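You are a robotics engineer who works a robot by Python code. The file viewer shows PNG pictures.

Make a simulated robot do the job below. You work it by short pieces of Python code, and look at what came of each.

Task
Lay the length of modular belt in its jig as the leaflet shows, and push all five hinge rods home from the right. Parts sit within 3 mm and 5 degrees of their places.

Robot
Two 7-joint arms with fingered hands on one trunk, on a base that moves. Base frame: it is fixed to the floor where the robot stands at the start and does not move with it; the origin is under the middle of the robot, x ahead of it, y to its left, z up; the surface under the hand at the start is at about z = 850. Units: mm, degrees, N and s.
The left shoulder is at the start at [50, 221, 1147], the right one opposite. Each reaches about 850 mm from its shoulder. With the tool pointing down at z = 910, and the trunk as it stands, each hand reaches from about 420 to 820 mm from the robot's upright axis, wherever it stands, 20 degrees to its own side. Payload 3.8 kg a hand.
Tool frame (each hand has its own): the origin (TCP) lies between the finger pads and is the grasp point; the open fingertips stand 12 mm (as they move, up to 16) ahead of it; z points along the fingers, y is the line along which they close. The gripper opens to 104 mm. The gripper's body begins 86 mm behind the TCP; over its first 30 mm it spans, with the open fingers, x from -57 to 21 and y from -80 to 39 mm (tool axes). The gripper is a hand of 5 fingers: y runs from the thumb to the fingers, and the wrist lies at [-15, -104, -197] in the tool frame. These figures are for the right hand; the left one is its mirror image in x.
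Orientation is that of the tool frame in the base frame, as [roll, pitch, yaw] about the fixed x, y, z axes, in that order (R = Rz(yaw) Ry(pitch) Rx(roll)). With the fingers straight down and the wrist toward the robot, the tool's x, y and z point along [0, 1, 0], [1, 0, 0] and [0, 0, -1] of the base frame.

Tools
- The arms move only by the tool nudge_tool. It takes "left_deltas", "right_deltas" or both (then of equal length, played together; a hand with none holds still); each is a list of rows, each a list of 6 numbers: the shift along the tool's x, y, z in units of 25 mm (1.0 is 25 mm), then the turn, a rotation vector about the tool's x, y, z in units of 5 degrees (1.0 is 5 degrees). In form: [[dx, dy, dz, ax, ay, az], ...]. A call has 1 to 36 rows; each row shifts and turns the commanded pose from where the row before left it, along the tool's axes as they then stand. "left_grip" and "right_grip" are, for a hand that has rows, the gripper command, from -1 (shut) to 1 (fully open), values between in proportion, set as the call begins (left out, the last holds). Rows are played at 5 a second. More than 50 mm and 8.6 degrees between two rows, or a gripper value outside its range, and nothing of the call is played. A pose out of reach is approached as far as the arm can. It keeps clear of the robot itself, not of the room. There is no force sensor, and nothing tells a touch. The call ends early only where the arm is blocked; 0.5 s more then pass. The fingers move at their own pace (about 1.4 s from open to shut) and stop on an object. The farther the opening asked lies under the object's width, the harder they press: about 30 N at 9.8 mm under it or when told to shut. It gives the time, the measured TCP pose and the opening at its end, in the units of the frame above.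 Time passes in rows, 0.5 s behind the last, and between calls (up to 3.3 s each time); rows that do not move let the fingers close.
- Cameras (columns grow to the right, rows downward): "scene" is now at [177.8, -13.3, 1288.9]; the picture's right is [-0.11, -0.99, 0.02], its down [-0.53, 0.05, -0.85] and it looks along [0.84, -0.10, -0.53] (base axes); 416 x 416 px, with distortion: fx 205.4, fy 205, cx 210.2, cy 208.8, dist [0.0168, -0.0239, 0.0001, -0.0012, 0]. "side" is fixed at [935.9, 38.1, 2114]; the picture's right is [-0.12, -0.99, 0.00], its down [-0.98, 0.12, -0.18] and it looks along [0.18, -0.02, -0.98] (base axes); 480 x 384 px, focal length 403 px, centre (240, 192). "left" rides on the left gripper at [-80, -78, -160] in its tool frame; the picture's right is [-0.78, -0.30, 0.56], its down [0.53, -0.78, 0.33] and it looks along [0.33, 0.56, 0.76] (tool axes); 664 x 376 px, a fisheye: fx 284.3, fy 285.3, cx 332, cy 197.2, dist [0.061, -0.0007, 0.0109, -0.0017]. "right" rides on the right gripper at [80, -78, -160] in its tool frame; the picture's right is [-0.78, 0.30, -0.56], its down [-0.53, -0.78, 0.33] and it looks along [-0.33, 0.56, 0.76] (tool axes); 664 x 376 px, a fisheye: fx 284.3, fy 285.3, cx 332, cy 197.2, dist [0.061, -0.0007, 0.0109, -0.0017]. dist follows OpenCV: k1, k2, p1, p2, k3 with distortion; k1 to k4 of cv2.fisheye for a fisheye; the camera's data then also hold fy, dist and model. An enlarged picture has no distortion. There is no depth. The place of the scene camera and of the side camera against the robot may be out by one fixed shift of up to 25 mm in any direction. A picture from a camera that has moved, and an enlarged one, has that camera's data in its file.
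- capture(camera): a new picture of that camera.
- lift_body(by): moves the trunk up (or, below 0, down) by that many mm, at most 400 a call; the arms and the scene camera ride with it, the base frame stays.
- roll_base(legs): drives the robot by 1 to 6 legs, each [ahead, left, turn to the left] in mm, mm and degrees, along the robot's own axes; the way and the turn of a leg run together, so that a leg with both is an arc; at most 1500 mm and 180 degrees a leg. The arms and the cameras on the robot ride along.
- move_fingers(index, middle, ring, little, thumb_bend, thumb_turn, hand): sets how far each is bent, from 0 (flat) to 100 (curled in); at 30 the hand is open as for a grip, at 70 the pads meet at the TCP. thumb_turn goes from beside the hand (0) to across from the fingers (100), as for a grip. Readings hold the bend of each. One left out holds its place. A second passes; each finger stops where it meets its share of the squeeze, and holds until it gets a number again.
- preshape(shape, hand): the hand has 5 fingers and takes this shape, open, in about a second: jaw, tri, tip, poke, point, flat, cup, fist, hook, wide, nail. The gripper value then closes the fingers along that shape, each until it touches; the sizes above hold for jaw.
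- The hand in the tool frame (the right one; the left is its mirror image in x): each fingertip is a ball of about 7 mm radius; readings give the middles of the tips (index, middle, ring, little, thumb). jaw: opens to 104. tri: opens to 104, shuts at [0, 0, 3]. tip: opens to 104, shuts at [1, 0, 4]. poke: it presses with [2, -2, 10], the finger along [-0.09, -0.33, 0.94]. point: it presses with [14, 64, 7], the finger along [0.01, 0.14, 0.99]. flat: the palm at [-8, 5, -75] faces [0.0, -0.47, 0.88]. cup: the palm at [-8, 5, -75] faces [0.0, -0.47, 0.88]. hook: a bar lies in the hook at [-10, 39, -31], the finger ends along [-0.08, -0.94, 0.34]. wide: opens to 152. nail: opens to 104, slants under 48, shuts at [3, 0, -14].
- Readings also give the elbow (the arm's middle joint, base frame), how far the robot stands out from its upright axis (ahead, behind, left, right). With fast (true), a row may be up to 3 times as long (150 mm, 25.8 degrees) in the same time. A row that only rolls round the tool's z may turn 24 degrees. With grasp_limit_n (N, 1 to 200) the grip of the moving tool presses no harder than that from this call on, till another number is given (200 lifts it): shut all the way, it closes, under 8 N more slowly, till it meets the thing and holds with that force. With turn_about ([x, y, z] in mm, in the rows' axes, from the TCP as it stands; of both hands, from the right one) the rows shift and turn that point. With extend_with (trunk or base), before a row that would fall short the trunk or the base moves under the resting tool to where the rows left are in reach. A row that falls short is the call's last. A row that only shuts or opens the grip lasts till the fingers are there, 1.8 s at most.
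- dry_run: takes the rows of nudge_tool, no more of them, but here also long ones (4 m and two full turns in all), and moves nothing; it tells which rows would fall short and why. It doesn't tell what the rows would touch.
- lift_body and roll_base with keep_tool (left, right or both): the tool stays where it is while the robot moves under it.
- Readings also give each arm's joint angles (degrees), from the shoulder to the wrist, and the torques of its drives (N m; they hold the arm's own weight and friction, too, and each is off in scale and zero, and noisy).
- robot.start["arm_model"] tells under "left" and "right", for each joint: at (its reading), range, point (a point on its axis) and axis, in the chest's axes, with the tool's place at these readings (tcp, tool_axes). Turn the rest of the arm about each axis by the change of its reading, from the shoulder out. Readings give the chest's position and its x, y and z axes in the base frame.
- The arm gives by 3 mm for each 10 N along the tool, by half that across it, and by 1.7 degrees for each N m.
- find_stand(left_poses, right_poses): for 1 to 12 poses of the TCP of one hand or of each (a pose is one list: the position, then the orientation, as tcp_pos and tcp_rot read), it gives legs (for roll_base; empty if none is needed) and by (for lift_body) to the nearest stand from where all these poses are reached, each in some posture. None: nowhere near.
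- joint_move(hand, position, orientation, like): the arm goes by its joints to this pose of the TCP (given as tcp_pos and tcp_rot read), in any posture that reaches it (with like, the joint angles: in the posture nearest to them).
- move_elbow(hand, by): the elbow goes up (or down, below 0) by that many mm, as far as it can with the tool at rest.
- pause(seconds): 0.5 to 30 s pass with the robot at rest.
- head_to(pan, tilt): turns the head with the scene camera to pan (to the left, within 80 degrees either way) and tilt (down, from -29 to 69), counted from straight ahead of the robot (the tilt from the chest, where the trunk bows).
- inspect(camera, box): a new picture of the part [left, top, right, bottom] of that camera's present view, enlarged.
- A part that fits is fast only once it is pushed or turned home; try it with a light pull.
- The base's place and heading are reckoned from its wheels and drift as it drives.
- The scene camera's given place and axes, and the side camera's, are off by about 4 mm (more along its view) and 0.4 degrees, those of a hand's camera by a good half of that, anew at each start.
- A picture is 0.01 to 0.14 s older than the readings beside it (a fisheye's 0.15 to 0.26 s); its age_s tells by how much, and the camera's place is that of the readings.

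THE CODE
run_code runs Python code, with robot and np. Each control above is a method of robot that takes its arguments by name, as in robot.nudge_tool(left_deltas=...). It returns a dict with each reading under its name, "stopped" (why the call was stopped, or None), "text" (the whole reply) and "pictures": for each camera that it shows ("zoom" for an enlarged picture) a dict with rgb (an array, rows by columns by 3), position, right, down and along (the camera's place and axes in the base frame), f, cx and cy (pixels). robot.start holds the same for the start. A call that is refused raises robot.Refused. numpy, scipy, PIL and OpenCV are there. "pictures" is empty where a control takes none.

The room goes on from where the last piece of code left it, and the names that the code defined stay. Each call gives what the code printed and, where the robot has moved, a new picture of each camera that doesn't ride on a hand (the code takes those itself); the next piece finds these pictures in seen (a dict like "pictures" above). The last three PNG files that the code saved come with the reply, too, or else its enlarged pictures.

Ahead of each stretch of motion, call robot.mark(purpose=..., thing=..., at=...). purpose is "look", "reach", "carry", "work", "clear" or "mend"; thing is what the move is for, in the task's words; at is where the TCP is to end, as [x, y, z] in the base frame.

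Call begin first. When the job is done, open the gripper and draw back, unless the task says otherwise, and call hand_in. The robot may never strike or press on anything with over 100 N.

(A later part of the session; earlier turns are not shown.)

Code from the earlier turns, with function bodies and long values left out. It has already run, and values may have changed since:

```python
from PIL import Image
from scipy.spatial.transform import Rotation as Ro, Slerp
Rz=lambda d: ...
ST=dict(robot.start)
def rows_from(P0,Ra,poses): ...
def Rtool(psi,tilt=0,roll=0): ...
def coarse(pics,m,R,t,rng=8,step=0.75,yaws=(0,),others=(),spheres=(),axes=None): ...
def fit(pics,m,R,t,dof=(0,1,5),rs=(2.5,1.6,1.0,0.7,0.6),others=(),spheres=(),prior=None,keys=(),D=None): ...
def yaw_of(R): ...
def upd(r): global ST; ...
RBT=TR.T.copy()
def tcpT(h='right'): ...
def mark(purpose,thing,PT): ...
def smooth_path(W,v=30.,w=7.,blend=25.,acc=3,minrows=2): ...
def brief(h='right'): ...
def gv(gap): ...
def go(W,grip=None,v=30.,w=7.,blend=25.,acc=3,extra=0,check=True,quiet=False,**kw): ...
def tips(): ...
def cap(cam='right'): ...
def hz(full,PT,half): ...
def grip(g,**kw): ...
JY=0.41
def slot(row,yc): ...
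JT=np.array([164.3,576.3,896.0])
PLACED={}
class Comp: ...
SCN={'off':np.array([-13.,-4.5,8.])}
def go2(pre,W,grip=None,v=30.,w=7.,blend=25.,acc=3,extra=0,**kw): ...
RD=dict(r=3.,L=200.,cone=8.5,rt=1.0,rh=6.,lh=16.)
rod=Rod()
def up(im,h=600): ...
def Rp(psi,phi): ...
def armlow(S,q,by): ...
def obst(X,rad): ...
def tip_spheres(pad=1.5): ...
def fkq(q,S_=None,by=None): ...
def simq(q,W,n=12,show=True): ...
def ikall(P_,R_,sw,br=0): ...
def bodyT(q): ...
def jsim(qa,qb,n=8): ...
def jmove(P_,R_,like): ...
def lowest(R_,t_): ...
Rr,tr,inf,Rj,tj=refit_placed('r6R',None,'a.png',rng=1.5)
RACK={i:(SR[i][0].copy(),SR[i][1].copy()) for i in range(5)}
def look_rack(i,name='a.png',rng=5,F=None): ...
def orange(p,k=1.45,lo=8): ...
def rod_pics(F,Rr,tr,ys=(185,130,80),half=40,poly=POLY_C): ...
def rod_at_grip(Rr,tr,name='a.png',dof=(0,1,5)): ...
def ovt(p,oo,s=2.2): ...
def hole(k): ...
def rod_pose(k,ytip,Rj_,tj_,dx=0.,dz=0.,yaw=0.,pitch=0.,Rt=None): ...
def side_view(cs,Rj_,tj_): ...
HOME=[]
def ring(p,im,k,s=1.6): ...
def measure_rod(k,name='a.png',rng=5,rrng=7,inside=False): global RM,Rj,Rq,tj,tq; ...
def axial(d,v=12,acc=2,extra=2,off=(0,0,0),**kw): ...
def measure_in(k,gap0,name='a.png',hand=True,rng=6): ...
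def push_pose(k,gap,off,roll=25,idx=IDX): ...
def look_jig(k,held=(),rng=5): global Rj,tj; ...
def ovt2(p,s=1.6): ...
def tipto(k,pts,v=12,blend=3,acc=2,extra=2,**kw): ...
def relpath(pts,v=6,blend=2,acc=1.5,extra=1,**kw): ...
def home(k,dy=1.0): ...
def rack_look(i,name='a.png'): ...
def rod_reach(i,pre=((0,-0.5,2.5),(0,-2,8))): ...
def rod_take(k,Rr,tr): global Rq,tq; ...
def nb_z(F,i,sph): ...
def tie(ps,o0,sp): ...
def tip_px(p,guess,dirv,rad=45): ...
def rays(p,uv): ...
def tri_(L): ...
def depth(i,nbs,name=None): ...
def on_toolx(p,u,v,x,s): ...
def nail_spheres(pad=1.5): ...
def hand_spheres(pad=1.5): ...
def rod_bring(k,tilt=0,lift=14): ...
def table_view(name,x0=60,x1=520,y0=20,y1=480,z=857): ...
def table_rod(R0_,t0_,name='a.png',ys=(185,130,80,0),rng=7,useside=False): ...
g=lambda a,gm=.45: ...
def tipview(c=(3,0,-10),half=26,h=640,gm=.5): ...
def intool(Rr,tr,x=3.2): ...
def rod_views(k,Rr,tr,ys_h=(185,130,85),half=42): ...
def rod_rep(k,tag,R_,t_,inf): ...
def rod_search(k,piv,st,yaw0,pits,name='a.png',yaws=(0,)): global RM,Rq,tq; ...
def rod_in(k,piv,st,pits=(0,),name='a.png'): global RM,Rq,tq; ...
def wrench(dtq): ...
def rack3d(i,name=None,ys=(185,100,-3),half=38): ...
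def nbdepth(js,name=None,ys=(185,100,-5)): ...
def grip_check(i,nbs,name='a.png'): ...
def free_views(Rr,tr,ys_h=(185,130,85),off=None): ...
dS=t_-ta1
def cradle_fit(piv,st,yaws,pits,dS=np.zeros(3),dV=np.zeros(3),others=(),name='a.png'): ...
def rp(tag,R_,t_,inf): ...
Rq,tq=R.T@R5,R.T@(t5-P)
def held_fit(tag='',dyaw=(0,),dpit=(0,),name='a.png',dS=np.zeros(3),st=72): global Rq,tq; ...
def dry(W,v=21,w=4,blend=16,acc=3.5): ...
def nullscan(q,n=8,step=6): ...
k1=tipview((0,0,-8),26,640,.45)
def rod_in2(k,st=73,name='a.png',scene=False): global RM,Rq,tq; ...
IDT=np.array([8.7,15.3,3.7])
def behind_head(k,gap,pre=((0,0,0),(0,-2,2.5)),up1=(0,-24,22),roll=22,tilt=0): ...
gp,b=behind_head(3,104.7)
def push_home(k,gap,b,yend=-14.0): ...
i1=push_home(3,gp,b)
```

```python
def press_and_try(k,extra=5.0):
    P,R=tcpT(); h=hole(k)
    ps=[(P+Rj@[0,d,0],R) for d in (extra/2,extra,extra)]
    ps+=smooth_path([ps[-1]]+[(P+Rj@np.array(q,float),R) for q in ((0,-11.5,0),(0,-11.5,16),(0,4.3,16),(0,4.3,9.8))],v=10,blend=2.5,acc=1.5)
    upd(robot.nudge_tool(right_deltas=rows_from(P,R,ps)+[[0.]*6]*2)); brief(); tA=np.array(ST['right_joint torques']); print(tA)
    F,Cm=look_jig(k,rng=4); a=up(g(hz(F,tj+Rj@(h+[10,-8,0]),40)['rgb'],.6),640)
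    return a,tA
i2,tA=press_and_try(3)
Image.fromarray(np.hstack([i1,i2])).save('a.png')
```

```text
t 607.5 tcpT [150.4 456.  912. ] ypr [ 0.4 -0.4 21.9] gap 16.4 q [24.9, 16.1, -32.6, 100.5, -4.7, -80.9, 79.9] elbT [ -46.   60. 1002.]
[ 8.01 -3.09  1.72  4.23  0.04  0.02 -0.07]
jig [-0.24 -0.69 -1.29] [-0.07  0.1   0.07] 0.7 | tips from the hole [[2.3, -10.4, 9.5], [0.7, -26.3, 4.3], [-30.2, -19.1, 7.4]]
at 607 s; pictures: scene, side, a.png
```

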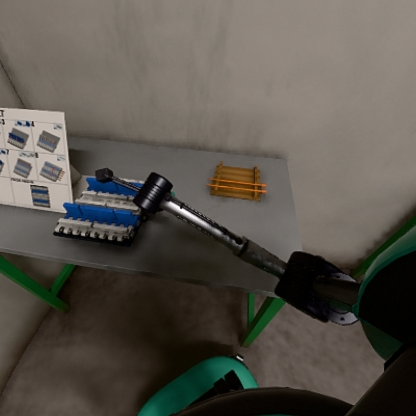

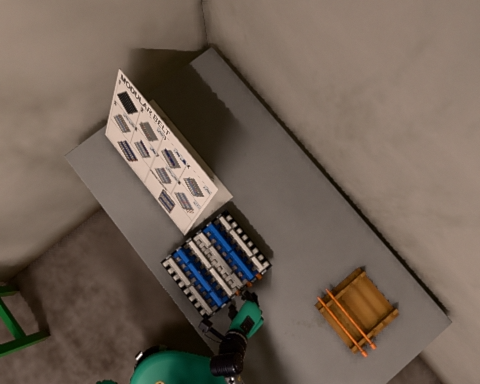

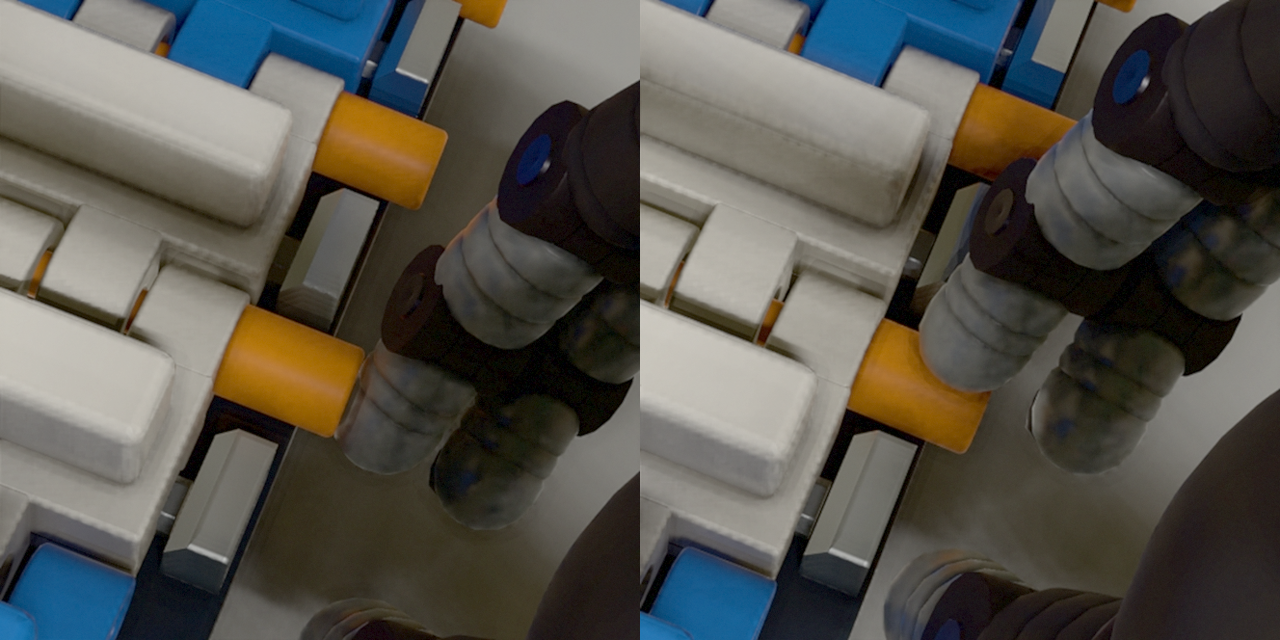

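```python
RQC,TQC=Rq.copy(),tq.copy()
qn=np.array(ST['right_joint angles']); cp0=list(ST['chest position']); print(cp0,ST['chest axes'],ST['trunk travel left (down, up)'],ST['robot x, y, heading'])
def trial(dch,tilts=(-3,)):
    ST['chest position']=list(np.array(cp0)+RBT.T@np.array(dch,float))
    try:
        for tl in tilts:
            out=[]
            q=simq(qn,[(np.array([373,189,880.]),Rtool(0.4))],show=False); out.append(q.round(0).tolist())
            for k in (2,1):
                Pp,Rp_=rod_pose(k,-115,Rz(JY),JT,dz=0,Rt=Rtool(0.4,tl))
                q1=simq(q,[(Pp,Rp_)],show=False); q2=simq(q1,[(Pp+[0,110,0],Rp_)],show=False); out.append((k,q1.round(0).tolist(),round(q2[5]),round(q2[1])))
            print(dch,tl,out)
    finally: ST['chest position']=cp0
trial((0,0,0),(-3,-12)); trial((0,0,-60)); trial((0,0,60)); trial((-70,0,0)); trial((0,60,0)); trial((0,-60,0)); trial((-50,60,0))
```

```text
[334.0, 343.5, 1256.3] [[0.9385, -0.3424, -0.0444], [0.3427, 0.9394, 0.0001], [0.0417, -0.0153, 0.999]] [-329.0, 128.0] [348.4, 339.5, -19.9]
(0, 0, 0) -3 [[26.0, 43.0, -17.0, 81.0, 19.0, -70.0, 49.0], (2, [27.0, 20.0, -41.0, 103.0, -12.0, -114.0, 77.0], -109, 3), (1, [24.0, 18.0, -44.0, 107.0, -15.0, -118.0, 79.0], -113, 2)]
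(0, 0, 0) -12 [[26.0, 43.0, -17.0, 81.0, 19.0, -70.0, 49.0], (2, [25.0, 19.0, -44.0, 104.0, -23.0, -112.0, 80.0], -108, 2), (1, [22.0, 18.0, -47.0, 108.0, -25.0, -116.0, 81.0], -112, 1)]
(0, 0, -60) -3 [[29.0, 45.0, -14.0, 87.0, 21.0, -78.0, 46.0], (2, [33.0, 21.0, -41.0, 108.0, -9.0, -122.0, 75.0], -117, 4), (1, [31.0, 20.0, -44.0, 113.0, -11.0, -127.0, 77.0], -121, 3)]
(0, 0, 60) -3 [[25.0, 40.0, -20.0, 73.0, 16.0, -61.0, 51.0], (2, [22.0, 18.0, -41.0, 96.0, -16.0, -105.0, 80.0], -101, 0), (1, [19.0, 16.0, -43.0, 100.0, -19.0, -109.0, 82.0], -105, -1)]
(-70, 0, 0) -3 [[42.0, 38.0, -20.0, 57.0, 20.0, -61.0, 39.0], (2, [32.0, 22.0, -37.0, 93.0, -8.0, -106.0, 74.0], -101, 4), (1, [29.0, 21.0, -39.0, 99.0, -10.0, -111.0, 76.0], -106, 4)]
(0, 60, 0) -3 [[17.0, 50.0, -10.0, 86.0, 25.0, -67.0, 47.0], (2, [19.0, 29.0, -36.0, 114.0, -10.0, -114.0, 77.0], -113, 12), (1, [16.0, 27.0, -40.0, 119.0, -13.0, -118.0, 79.0], -117, 11)]
(0, -60, 0) -3 [[35.0, 36.0, -22.0, 75.0, 14.0, -72.0, 50.0], (2, [34.0, 11.0, -44.0, 90.0, -14.0, -112.0, 78.0], -103, -8), (1, [32.0, 9.0, -46.0, 94.0, -16.0, -116.0, 80.0], -107, -9)]
(-50, 60, 0) -3 [[29.0, 47.0, -14.0, 70.0, 26.0, -62.0, 39.0], (2, [22.0, 30.0, -34.0, 108.0, -6.0, -109.0, 74.0], -107, 14), (1, [20.0, 29.0, -36.0, 113.0, -9.0, -113.0, 77.0], -112, 13)]
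at 607 s; pictures: none, as the robot has not moved
```

```python
P,R=tcpT(); x=373.6; Rr_=Rtool(0.4)
upd(robot.nudge_tool(right_deltas=rows_from(P,R,[(P+Rj@[0,-d,0],R) for d in (2,4,6)])+[[0.]*6])); brief(); print(ST['right_joint torques'])
i3=up(g(hz(cap(),tj+Rj@(hole(3)+[10,-8,0]),40)['rgb'],.6),640)
Image.fromarray(np.hstack([i2,i3])).save('b.png')
P,R=tcpT(); mark('reach','hinge rod',(x,189,877))
go2([(0,-2,2.5)],[(P+[14,-32,18],R),(np.array([x-25,215,915.]),Rr_),(np.array([x,190,905.]),Rr_)],v=36,w=7.5,blend=18,acc=2.2,extra=0)
upd(robot.lift_body(by=90,keep_tool='right')); brief(); print(ST['text'][:300]); BY=190
home(3,1.5)
print(measure_in(3,-1.5,name='a.png'))
```

```text
t 608.4 tcpT [150.9 450.3 913.3] ypr [ 0.4 -0.4 22. ] gap 17.2 q [24.1, 16.9, -32.1, 101.7, -4.4, -80.9, 79.8] elbT [ -47.   60. 1001.]
[7.19, -2.98, 1.56, 4.76, 0.41, -0.01, -0.12]
t 611.4 tcpT [373.1 188.1 902.9] ypr [0.6 0.3 0. ] gap 16.1 q [27.1, 43.1, -14.9, 83.0, 19.7, -73.2, 46.7] elbT [  27.  -47. 1070.]
t 613.5 tcpT [373.4 190.5 901.8] ypr [ 0.7  0.4 -0.1] gap 16.1 q [26.3, 37.2, -20.5, 67.3, 14.9, -59.3, 48.6] elbT [  14.  -23. 1142.]
time_s: 613.5
left_tcp_pos: [502.2, 589.5, 553.5]
left_tcp_rot: [-138.5, -5.7, 67.7]
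left_finger_gap: 25.8
left_shape: jaw
left_bend: [60.0, 60.0, 60.0, 60.0, 60.0, 100.0]
left_fingertips: [[-6.0, 19.3, 5.0], [11.3, 19.7, 4.1], [27.5, 20.1, 0.7], [42.9, 23.4, -12.6], [-0.7, -21.1, 2.8]]
left_joint a
rod 3: head gap -1.07 | at the face dx -1.20 dz 0.14 | at the head dx -1.20 dz 0.14 {'n': 236, 'used': 201, 'med': 0.204, 'inl': 0.53} scene 0.53
(np.float64(-1.0700610926979977), array([ -1.25, -98.43,   7.24]))
at 614 s; pictures: scene, side, b.png, a.png
```

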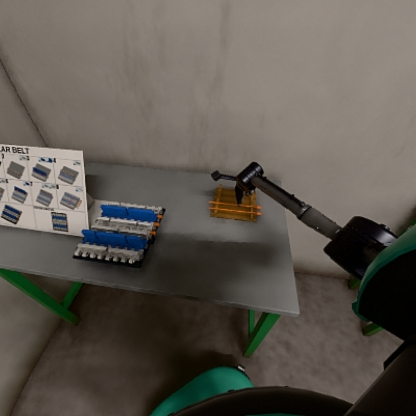

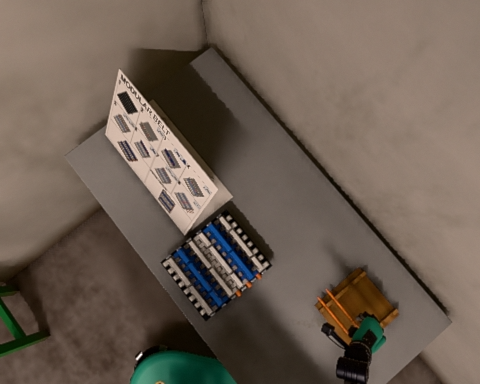

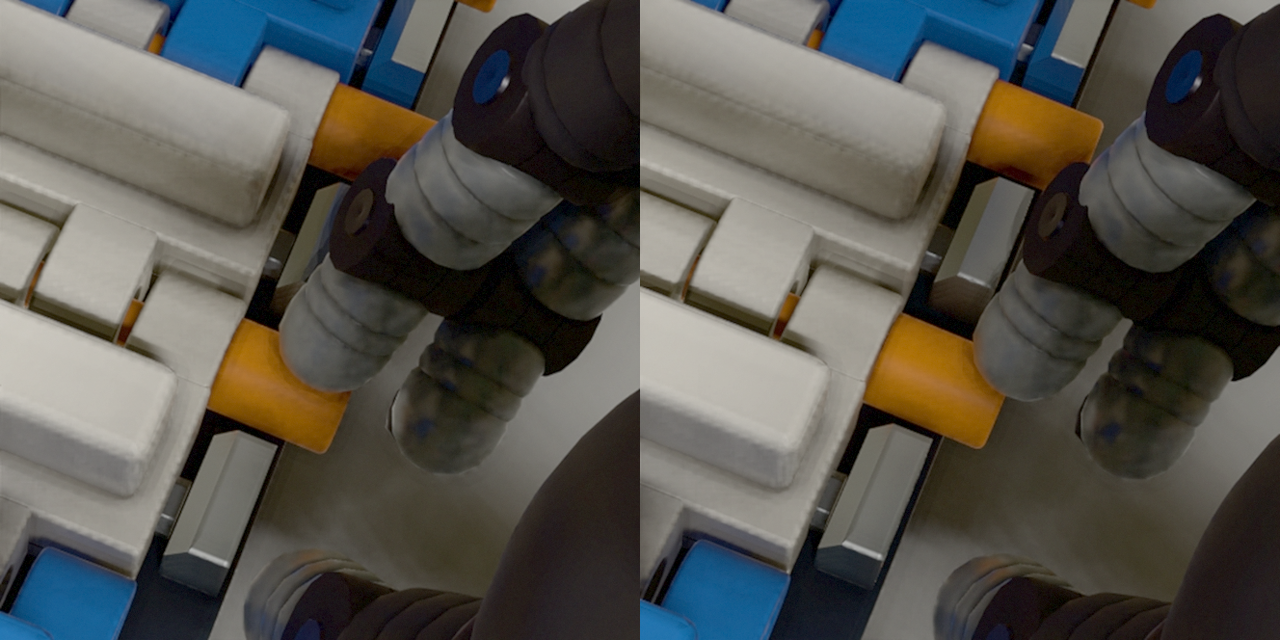

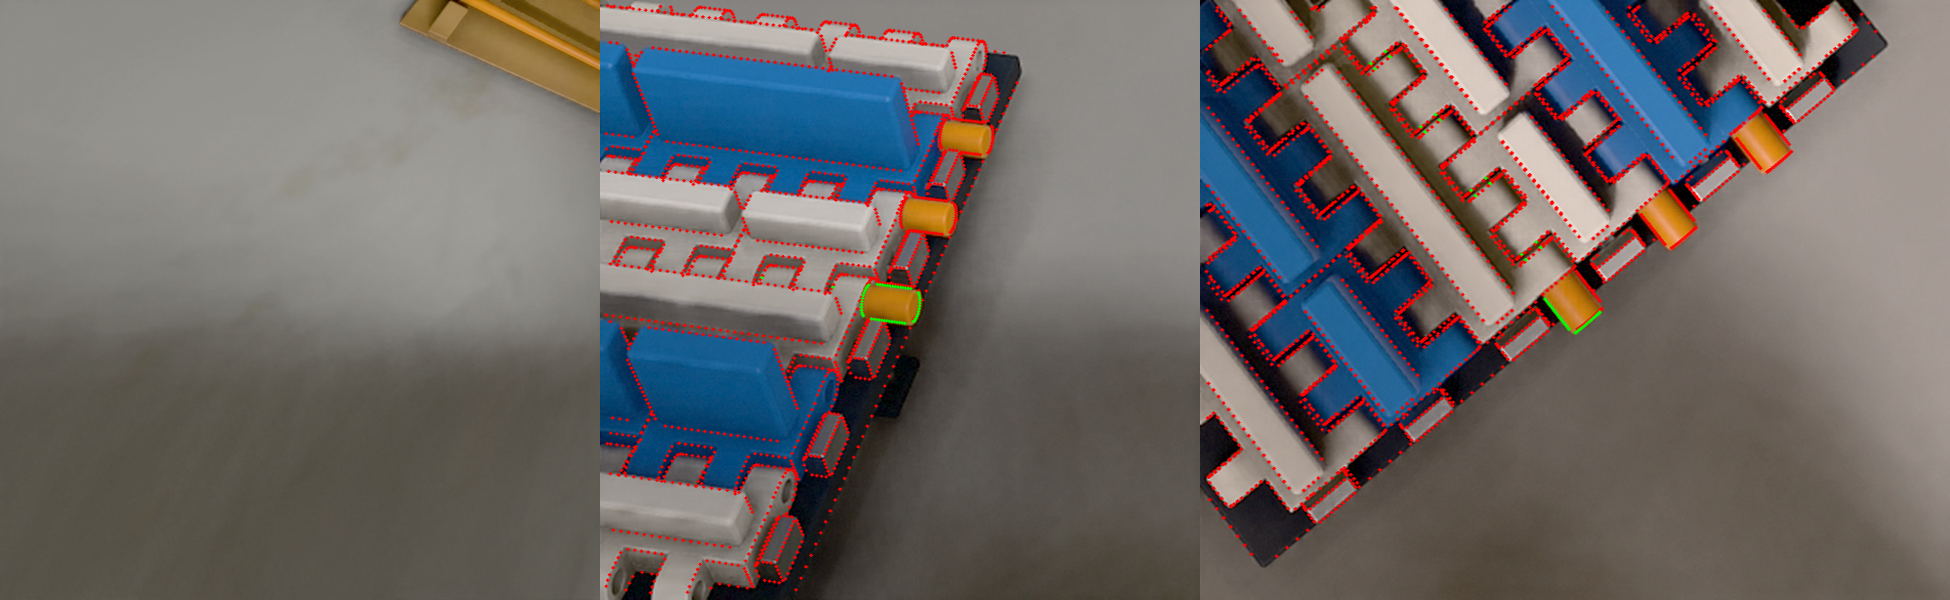

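```python
def scene_reg():
    Fs=cap('scene'); o=SCN['off']; Cm=Comp(list(PLACED.values())+HOME)
    ps=[hz(Fs,c+o,55) for c in (slot(1.3,-60),slot(5.5,-60),slot(3.5,20),slot(1.3,60),slot(5.5,60))]
    Ra,ta=coarse(ps,Cm,Rz(JY),JT+o,rng=4,step=.8); Ra,ta,i2=fit(ps,Cm,Ra,ta,dof=(0,1,2,5),rs=(3,2,1.2,.8,.6)); print('scene',(ta-JT).round(2),yaw_of(Ra)-JY,i2)
    if i2['inl']>.5: SCN['off']=ta-JT
scene_reg()
RACK[1]=(Rz(0.35),np.array([373.6,117.5,877.9])); RACK[0]=(Rz(0.35),np.array([339.7,117.5,877.9]))
P,R=tcpT(); F=cap()
for i in (0,1):
    Ri,ti=RACK[i]; po=[orange(hz(F,ti+Ri@[0,y,0],34)) for y in ((185,100,-5) if i==0 else (185,130,90))]
    R1,t1=coarse(po,rod,Ri,ti,rng=5,step=.6,axes=np.array([[1.,0,0],[0,.6,0]])); R1,t1,info=fit(po,rod,R1,t1,dof=(0,1,2,5) if i==0 else (0,1,5),rs=(3,2,1.4,1,.7,.5),spheres=None if i==0 else hand_spheres(1))
    print(i,t1.round(2),round(yaw_of(R1),2),info); RACK[i]=(R1,t1)
    if i==0: RACK[1][1][2]=t1[2]
intool(*RACK[1],0); print(ST['right_fingertips'])
Image.fromarray(g(up(F['rgb'],700),.7)).save('a.png')
```

```text
scene [-13.39  -4.52   8.52] -0.019990143293746765 {'n': 8715, 'used': 8254, 'med': 0.302, 'inl': 0.54}
Traceback (most recent call last):
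  File "code319", line 11, in <module>
    R1,t1=coarse(po,rod,Ri,ti,rng=5,step=.6,axes=np.array([[1.,0,0],[0,.6,0]])); R1,t1,info=fit(po,rod,R1,t1,dof=(0,1,2,5) if i==0 else (0,1,5),rs=(3,2,1.4,1,.7,.5),spheres=None if i==0 else hand_spheres(1))
                                                                                            ~~~^^^^^^^^^^^^^^^^^^^^^^^^^^^^^^^^^^^^^^^^^^^^^^^^^^^^^^^^^^^^^^^^^^^^^^^^^^^^^^^^^^^^^^^^^^^^^^^^^^^^^^^^^^^^^^^^
  File "code22", line 148, in fit
    idx,uv,n,w,sc=visible(p,m,R,t,others,spheres)
                  ~~~~~~~^^^^^^^^^^^^^^^^^^^^^^^^
  File "code22", line 104, in visible
    if len(spheres):
       ~~~^^^^^^^^^
TypeError: object of type 'NoneType' has no len()
at 614 s; pictures: 3696_zoom.png, 3697_zoom.png, 3698_zoom.png
```

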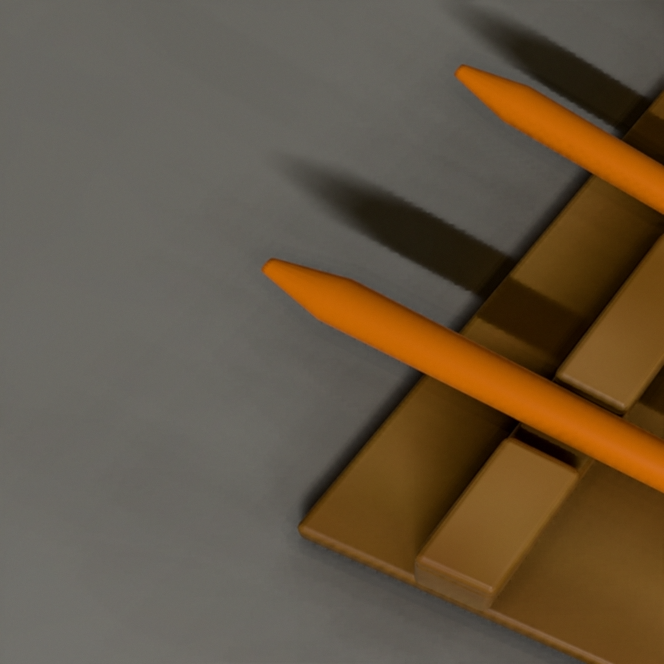

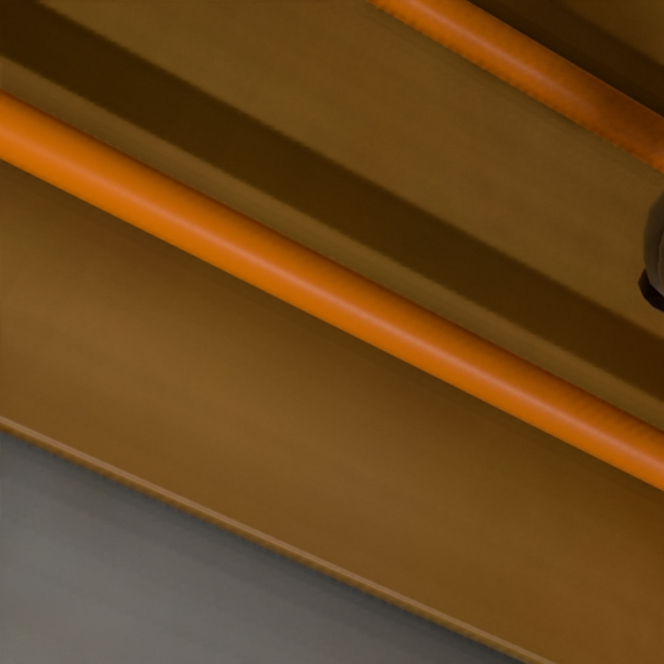

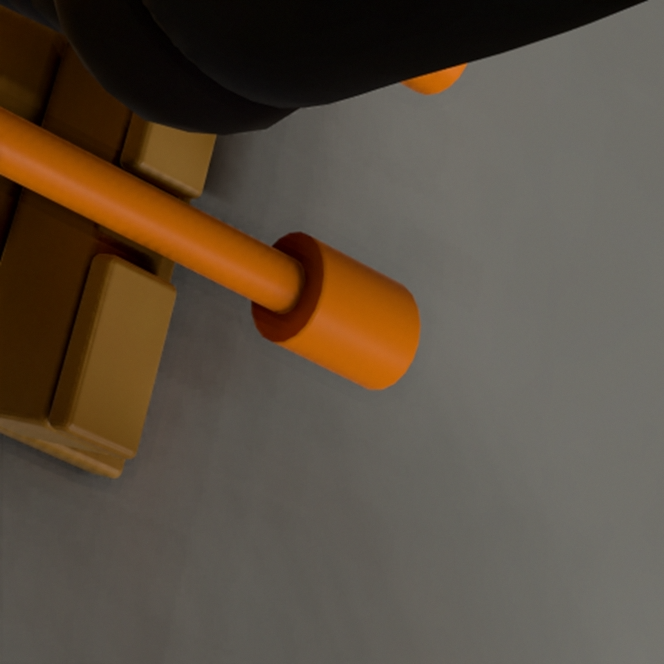

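```python
P,R=tcpT(); F=cap()
for i in (0,1):
    Ri,ti=RACK[i]; po=[orange(hz(F,ti+Ri@[0,y,0],34)) for y in ((185,100,-5) if i==0 else (185,130,90))]
    R1,t1=coarse(po,rod,Ri,ti,rng=5,step=.6,axes=np.array([[1.,0,0],[0,.6,0]])); R1,t1,info=fit(po,rod,R1,t1,dof=(0,1,2,5) if i==0 else (0,1,5),rs=(3,2,1.4,1,.7,.5),spheres=() if i==0 else hand_spheres(1))
    print(i,t1.round(2),round(yaw_of(R1),2),info); RACK[i]=(R1,t1)
    if i==0: RACK[1][1][2]=t1[2]
intool(*RACK[1],0); print(ST['right_fingertips'])
Image.fromarray(g(up(F['rgb'],700),.7)).save('a.png')
```

```text
0 [339.64 117.05 878.43] 0.29 {'n': 245, 'used': 244, 'med': 0.066, 'inl': 1.0}
1 [373.72 117.23 878.43] 0.29 {'n': 216, 'used': 216, 'med': 0.038, 'inl': 1.0}
rod in tool [ 0.    0.05 23.37] [ 0.37 -0.05] station 73.3
[[9.1, 15.4, 4.2], [-8.2, 15.0, 3.3], [-24.7, -6.7, -55.3], [-36.7, -8.5, -62.9], [-0.2, -15.9, 2.9]]
at 614 s; pictures: a.png
```

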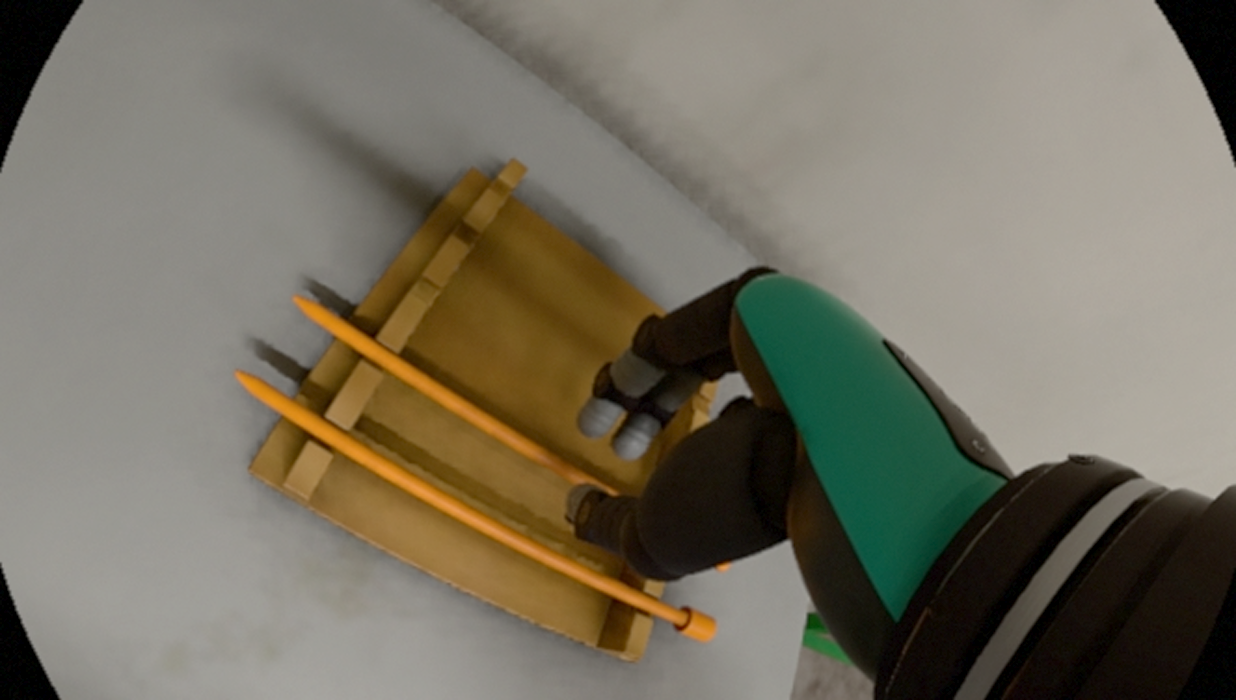

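```python
def scoop(i,dz):
    P,R=tcpT(); b,s=intool(*RACK[i],0); Rr_=Rtool(0.35); d=R@np.array([71.5-s,b[1]+0.2,0]); tg=P+d+[0,0,-dz]
    go([(P+d+[0,0,-dz*.4],Rr_),(tg,Rr_)],v=8,blend=3,acc=1.6,extra=1)
    grip(-1,grasp_limit_n=3); brief()
scoop(1,22.4)
P,R=tcpT(); Rq,tq=RQC.copy(),TQC.copy()
Image.fromarray(np.hstack([tipview((0,0,-8),26,640,.45),g(up(cap()['rgb'],640),.7)])).save('b.png')
R5,t5=held_fit('scooped',(-10,-6,0,5),(-8,-4,0),dS=dS)
```

```text
rod in tool [ 0.    0.05 23.37] [ 0.37 -0.05] station 73.3
t 614.8 tcpT [374.  189.7 879.5] ypr [ 0.2 -0.2  0.1] gap 16.1 q [26.2, 35.6, -21.1, 63.6, 13.0, -55.7, 49.8] elbT [   7.  -17. 1141.]
gap 2.4 [[9.7, 6.1, 3.3], [-8.9, 5.3, 3.7]] [0.4, -5.8, 1.2] [70.0, 71.0, 95.0, 96.0, 72.0, 100.0] t 615.9
t 615.9 tcpT [374.1 189.8 880. ] ypr [ 0.2 -0.2  0.1] gap 2.4 q [26.2, 35.6, -21.0, 63.7, 13.0, -55.8, 49.8] elbT [   7.  -17. 1141.]
scooped head [382.4 118.4 883.4] tip [374.3 316.5 877.6] yaw 2.35 pitch -1.68 {'n': 510, 'used': 397, 'med': 0.216, 'inl': 0.53}
rod in tool [ 0.    5.41 -1.3 ] [-2.15  1.78] station 71.5
at 616 s; pictures: scene, side, b.png, a.png
```

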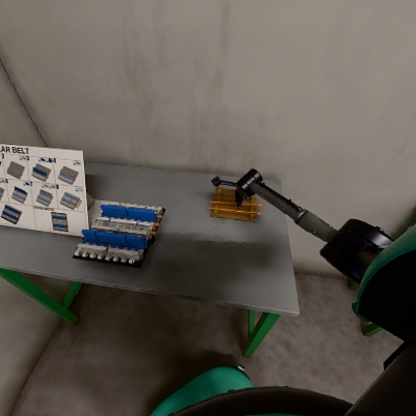

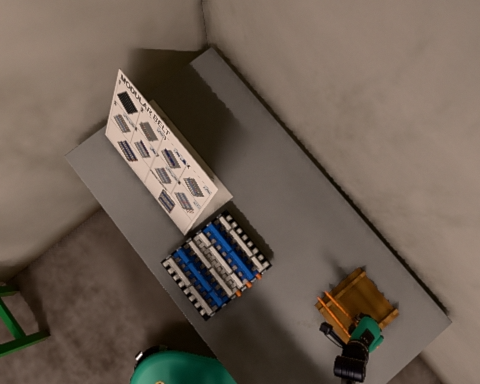

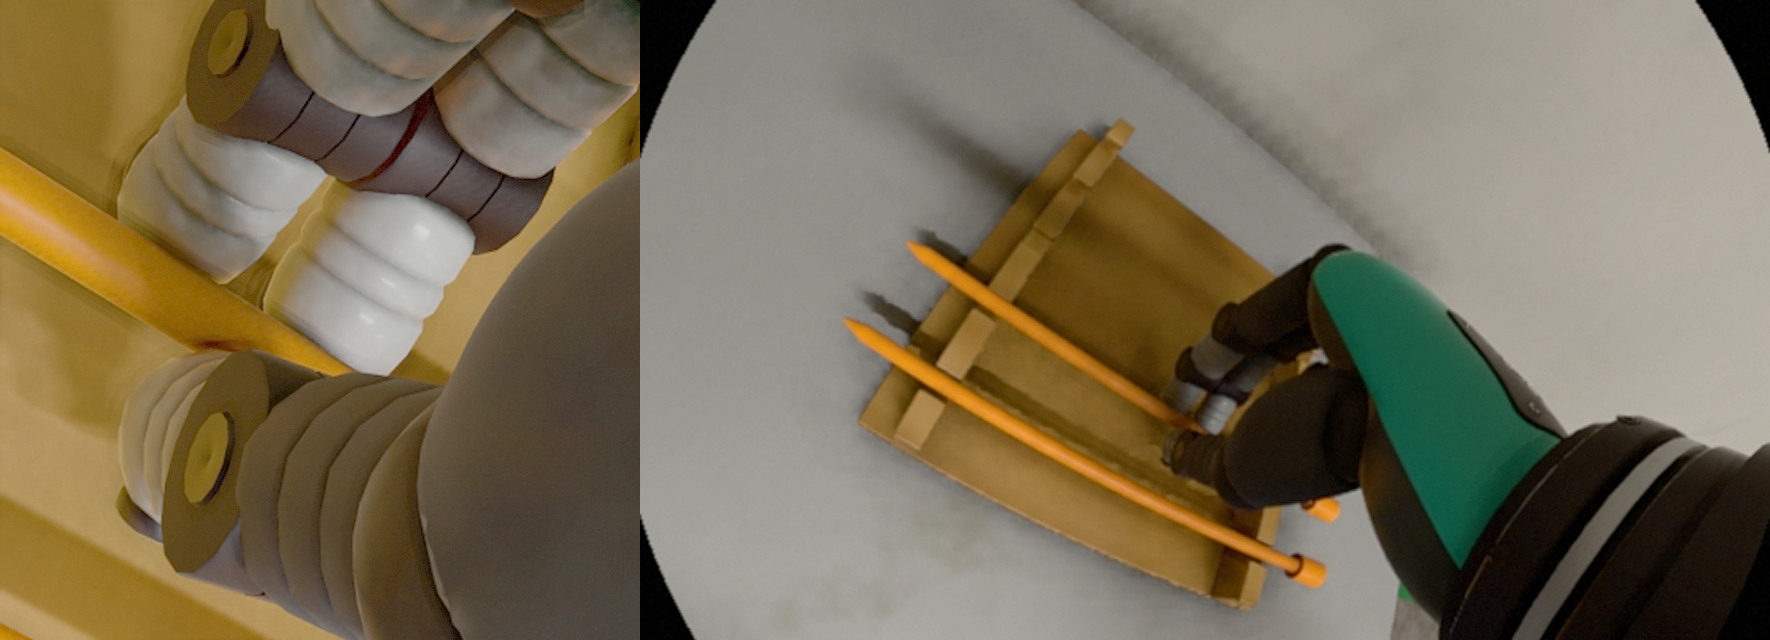

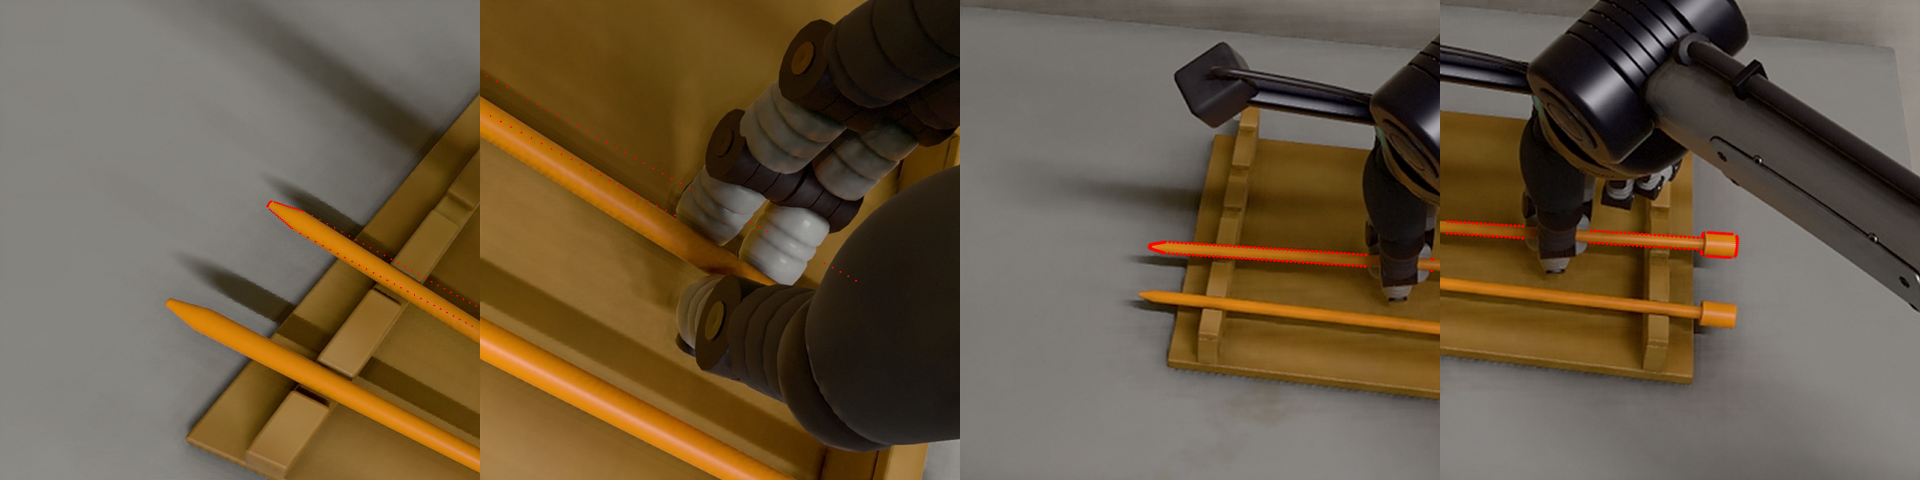

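```python
upd(robot.pause(seconds=1.2)); brief(); print(ST['right_fingertips'])
P,R=tcpT(); Rq,tq=RQC.copy(),TQC.copy()
Image.fromarray(np.hstack([tipview((0,0,-8),26,640,.45),g(up(cap()['rgb'],640),.7)])).save('b.png')
R5,t5=held_fit('scooped',(-10,-5,0,5),(-10,-5,0),dS=dS)
```

```text
t 617.1 tcpT [374.1 189.9 880. ] ypr [ 0.2 -0.2  0.1] gap 0.0 q [26.2, 35.6, -21.0, 63.7, 13.0, -55.8, 49.8] elbT [   7.  -17. 1141.]
[[9.6, 5.7, 3.9], [-9.8, 2.9, 4.0], [-23.5, -7.0, -57.7], [-36.1, -8.4, -64.1], [-0.6, -4.5, 3.2]]
scooped head [391.3 119.7 887.5] tip [348.5 313.3 891.8] yaw 12.47 pitch 1.25 {'n': 513, 'used': 504, 'med': 0.133, 'inl': 0.75}
rod in tool [ 0.    1.67 -9.05] [-12.17  -1.17] station 71.9
at 617 s; pictures: scene, side, b.png, a.png
```

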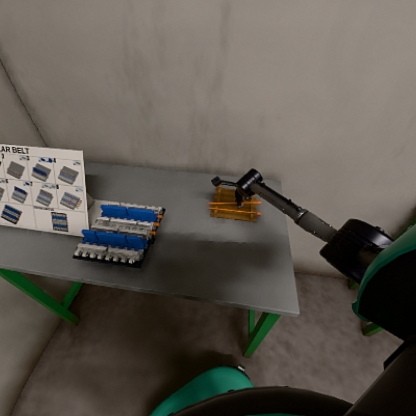

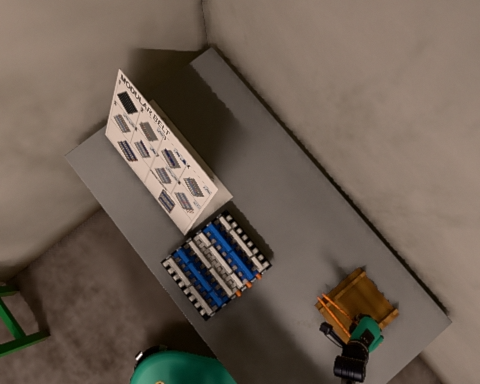

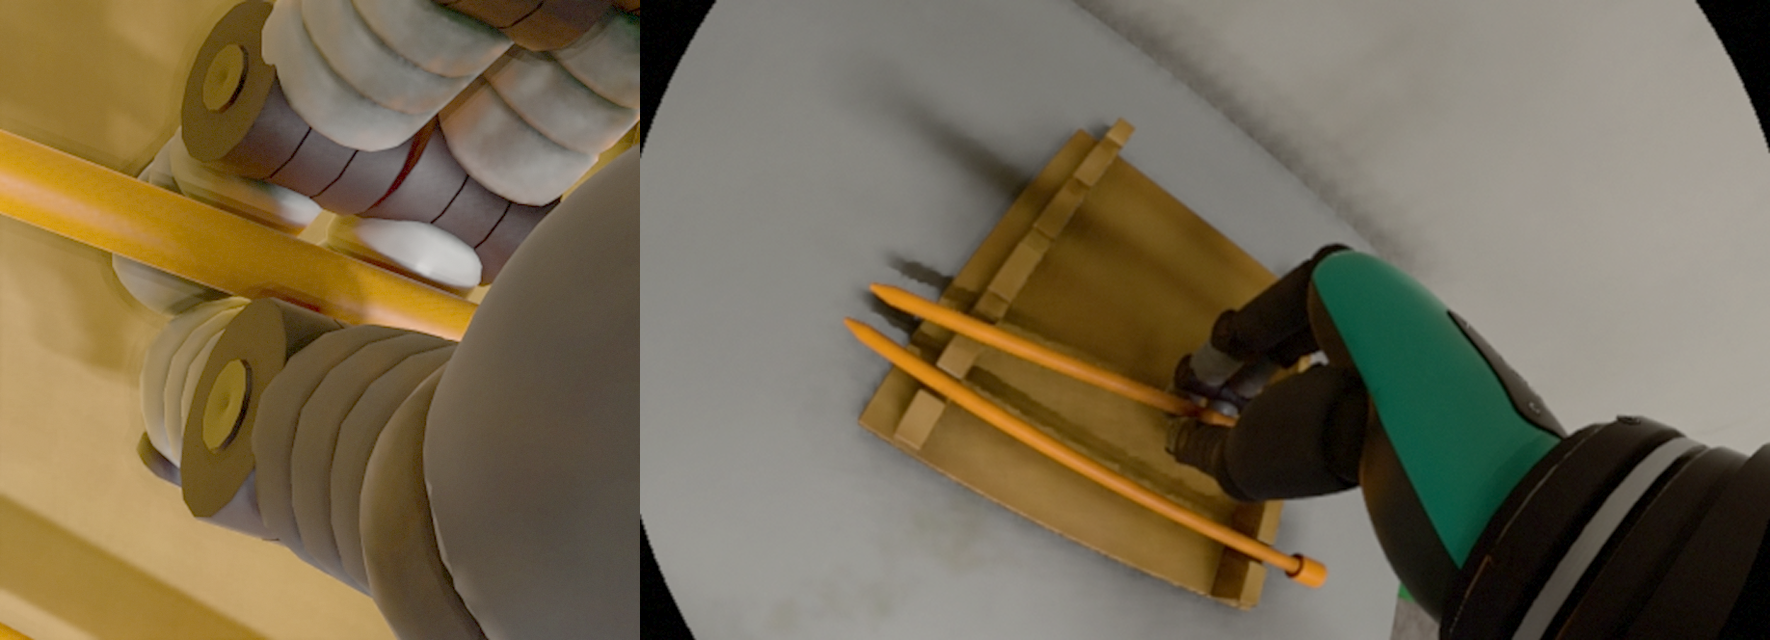

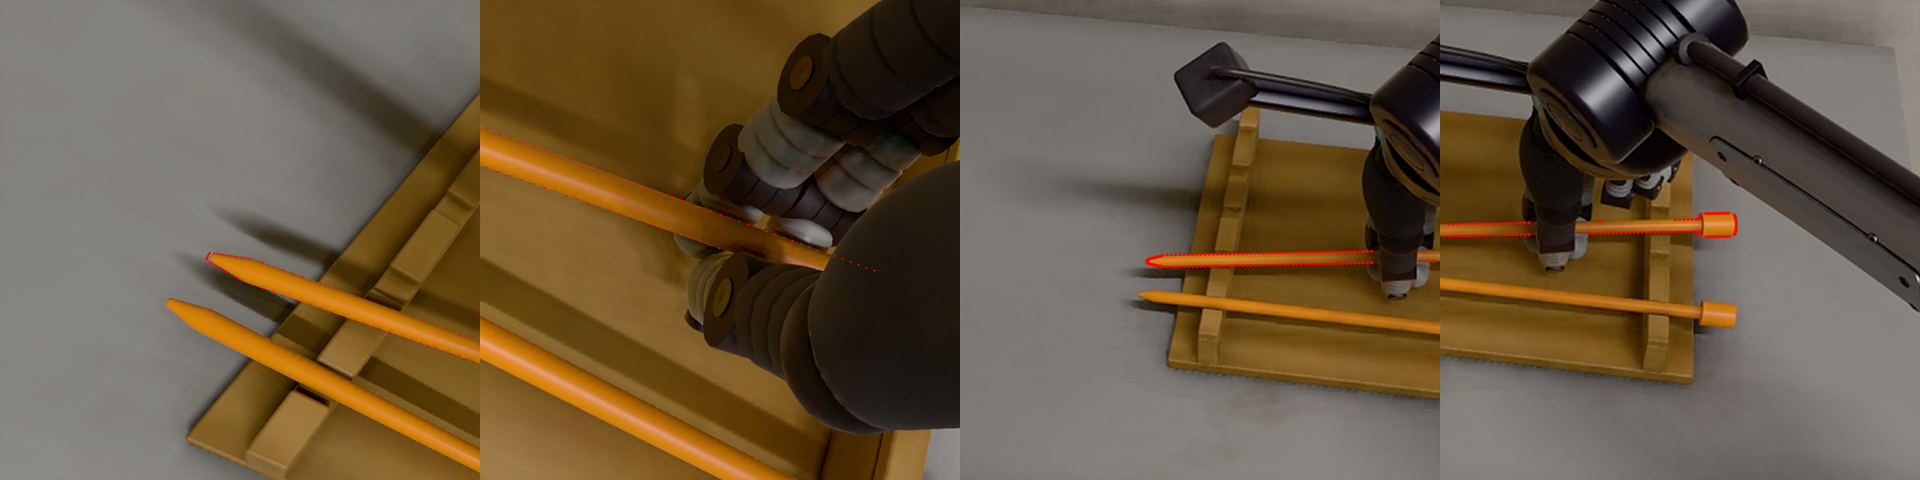

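```python
P,R=tcpT(); k0=tipview((0,0,-8),26,640,.45)
mark('carry','hinge rod',(128,329,895))
go([(P+[-2,1,13],R)],v=4,acc=1.5,extra=3); print(ST['right_fingertips'])
R5,t5=held_fit('lifted',(-4,0,4),(-4,0,4,8),dS=dS)
k1=tipview((0,0,-8),26,640,.45); Image.fromarray(np.hstack([k0,k1])).save('b.png')
```

```text
t 618.9 tcpT [371.5 189.8 894.4] ypr [ 0.2 -0.1  0. ] gap 0.0 q [25.6, 36.6, -20.4, 66.9, 13.5, -58.2, 49.8] elbT [   8.  -23. 1144.]
[[9.6, 5.7, 3.9], [-9.8, 2.9, 4.0], [-24.8, -6.5, -60.5], [-36.8, -6.8, -67.0], [-0.6, -4.5, 3.2]]
lifted head [386.3 120.1 905.1] tip [351.1 315.2 900.9] yaw 10.21 pitch -1.23 {'n': 521, 'used': 501, 'med': 0.12, 'inl': 0.79}
rod in tool [ 0.    2.27 -9.23] [-10.     1.22] station 70.9
at 619 s; pictures: scene, side, a.png, b.png
```

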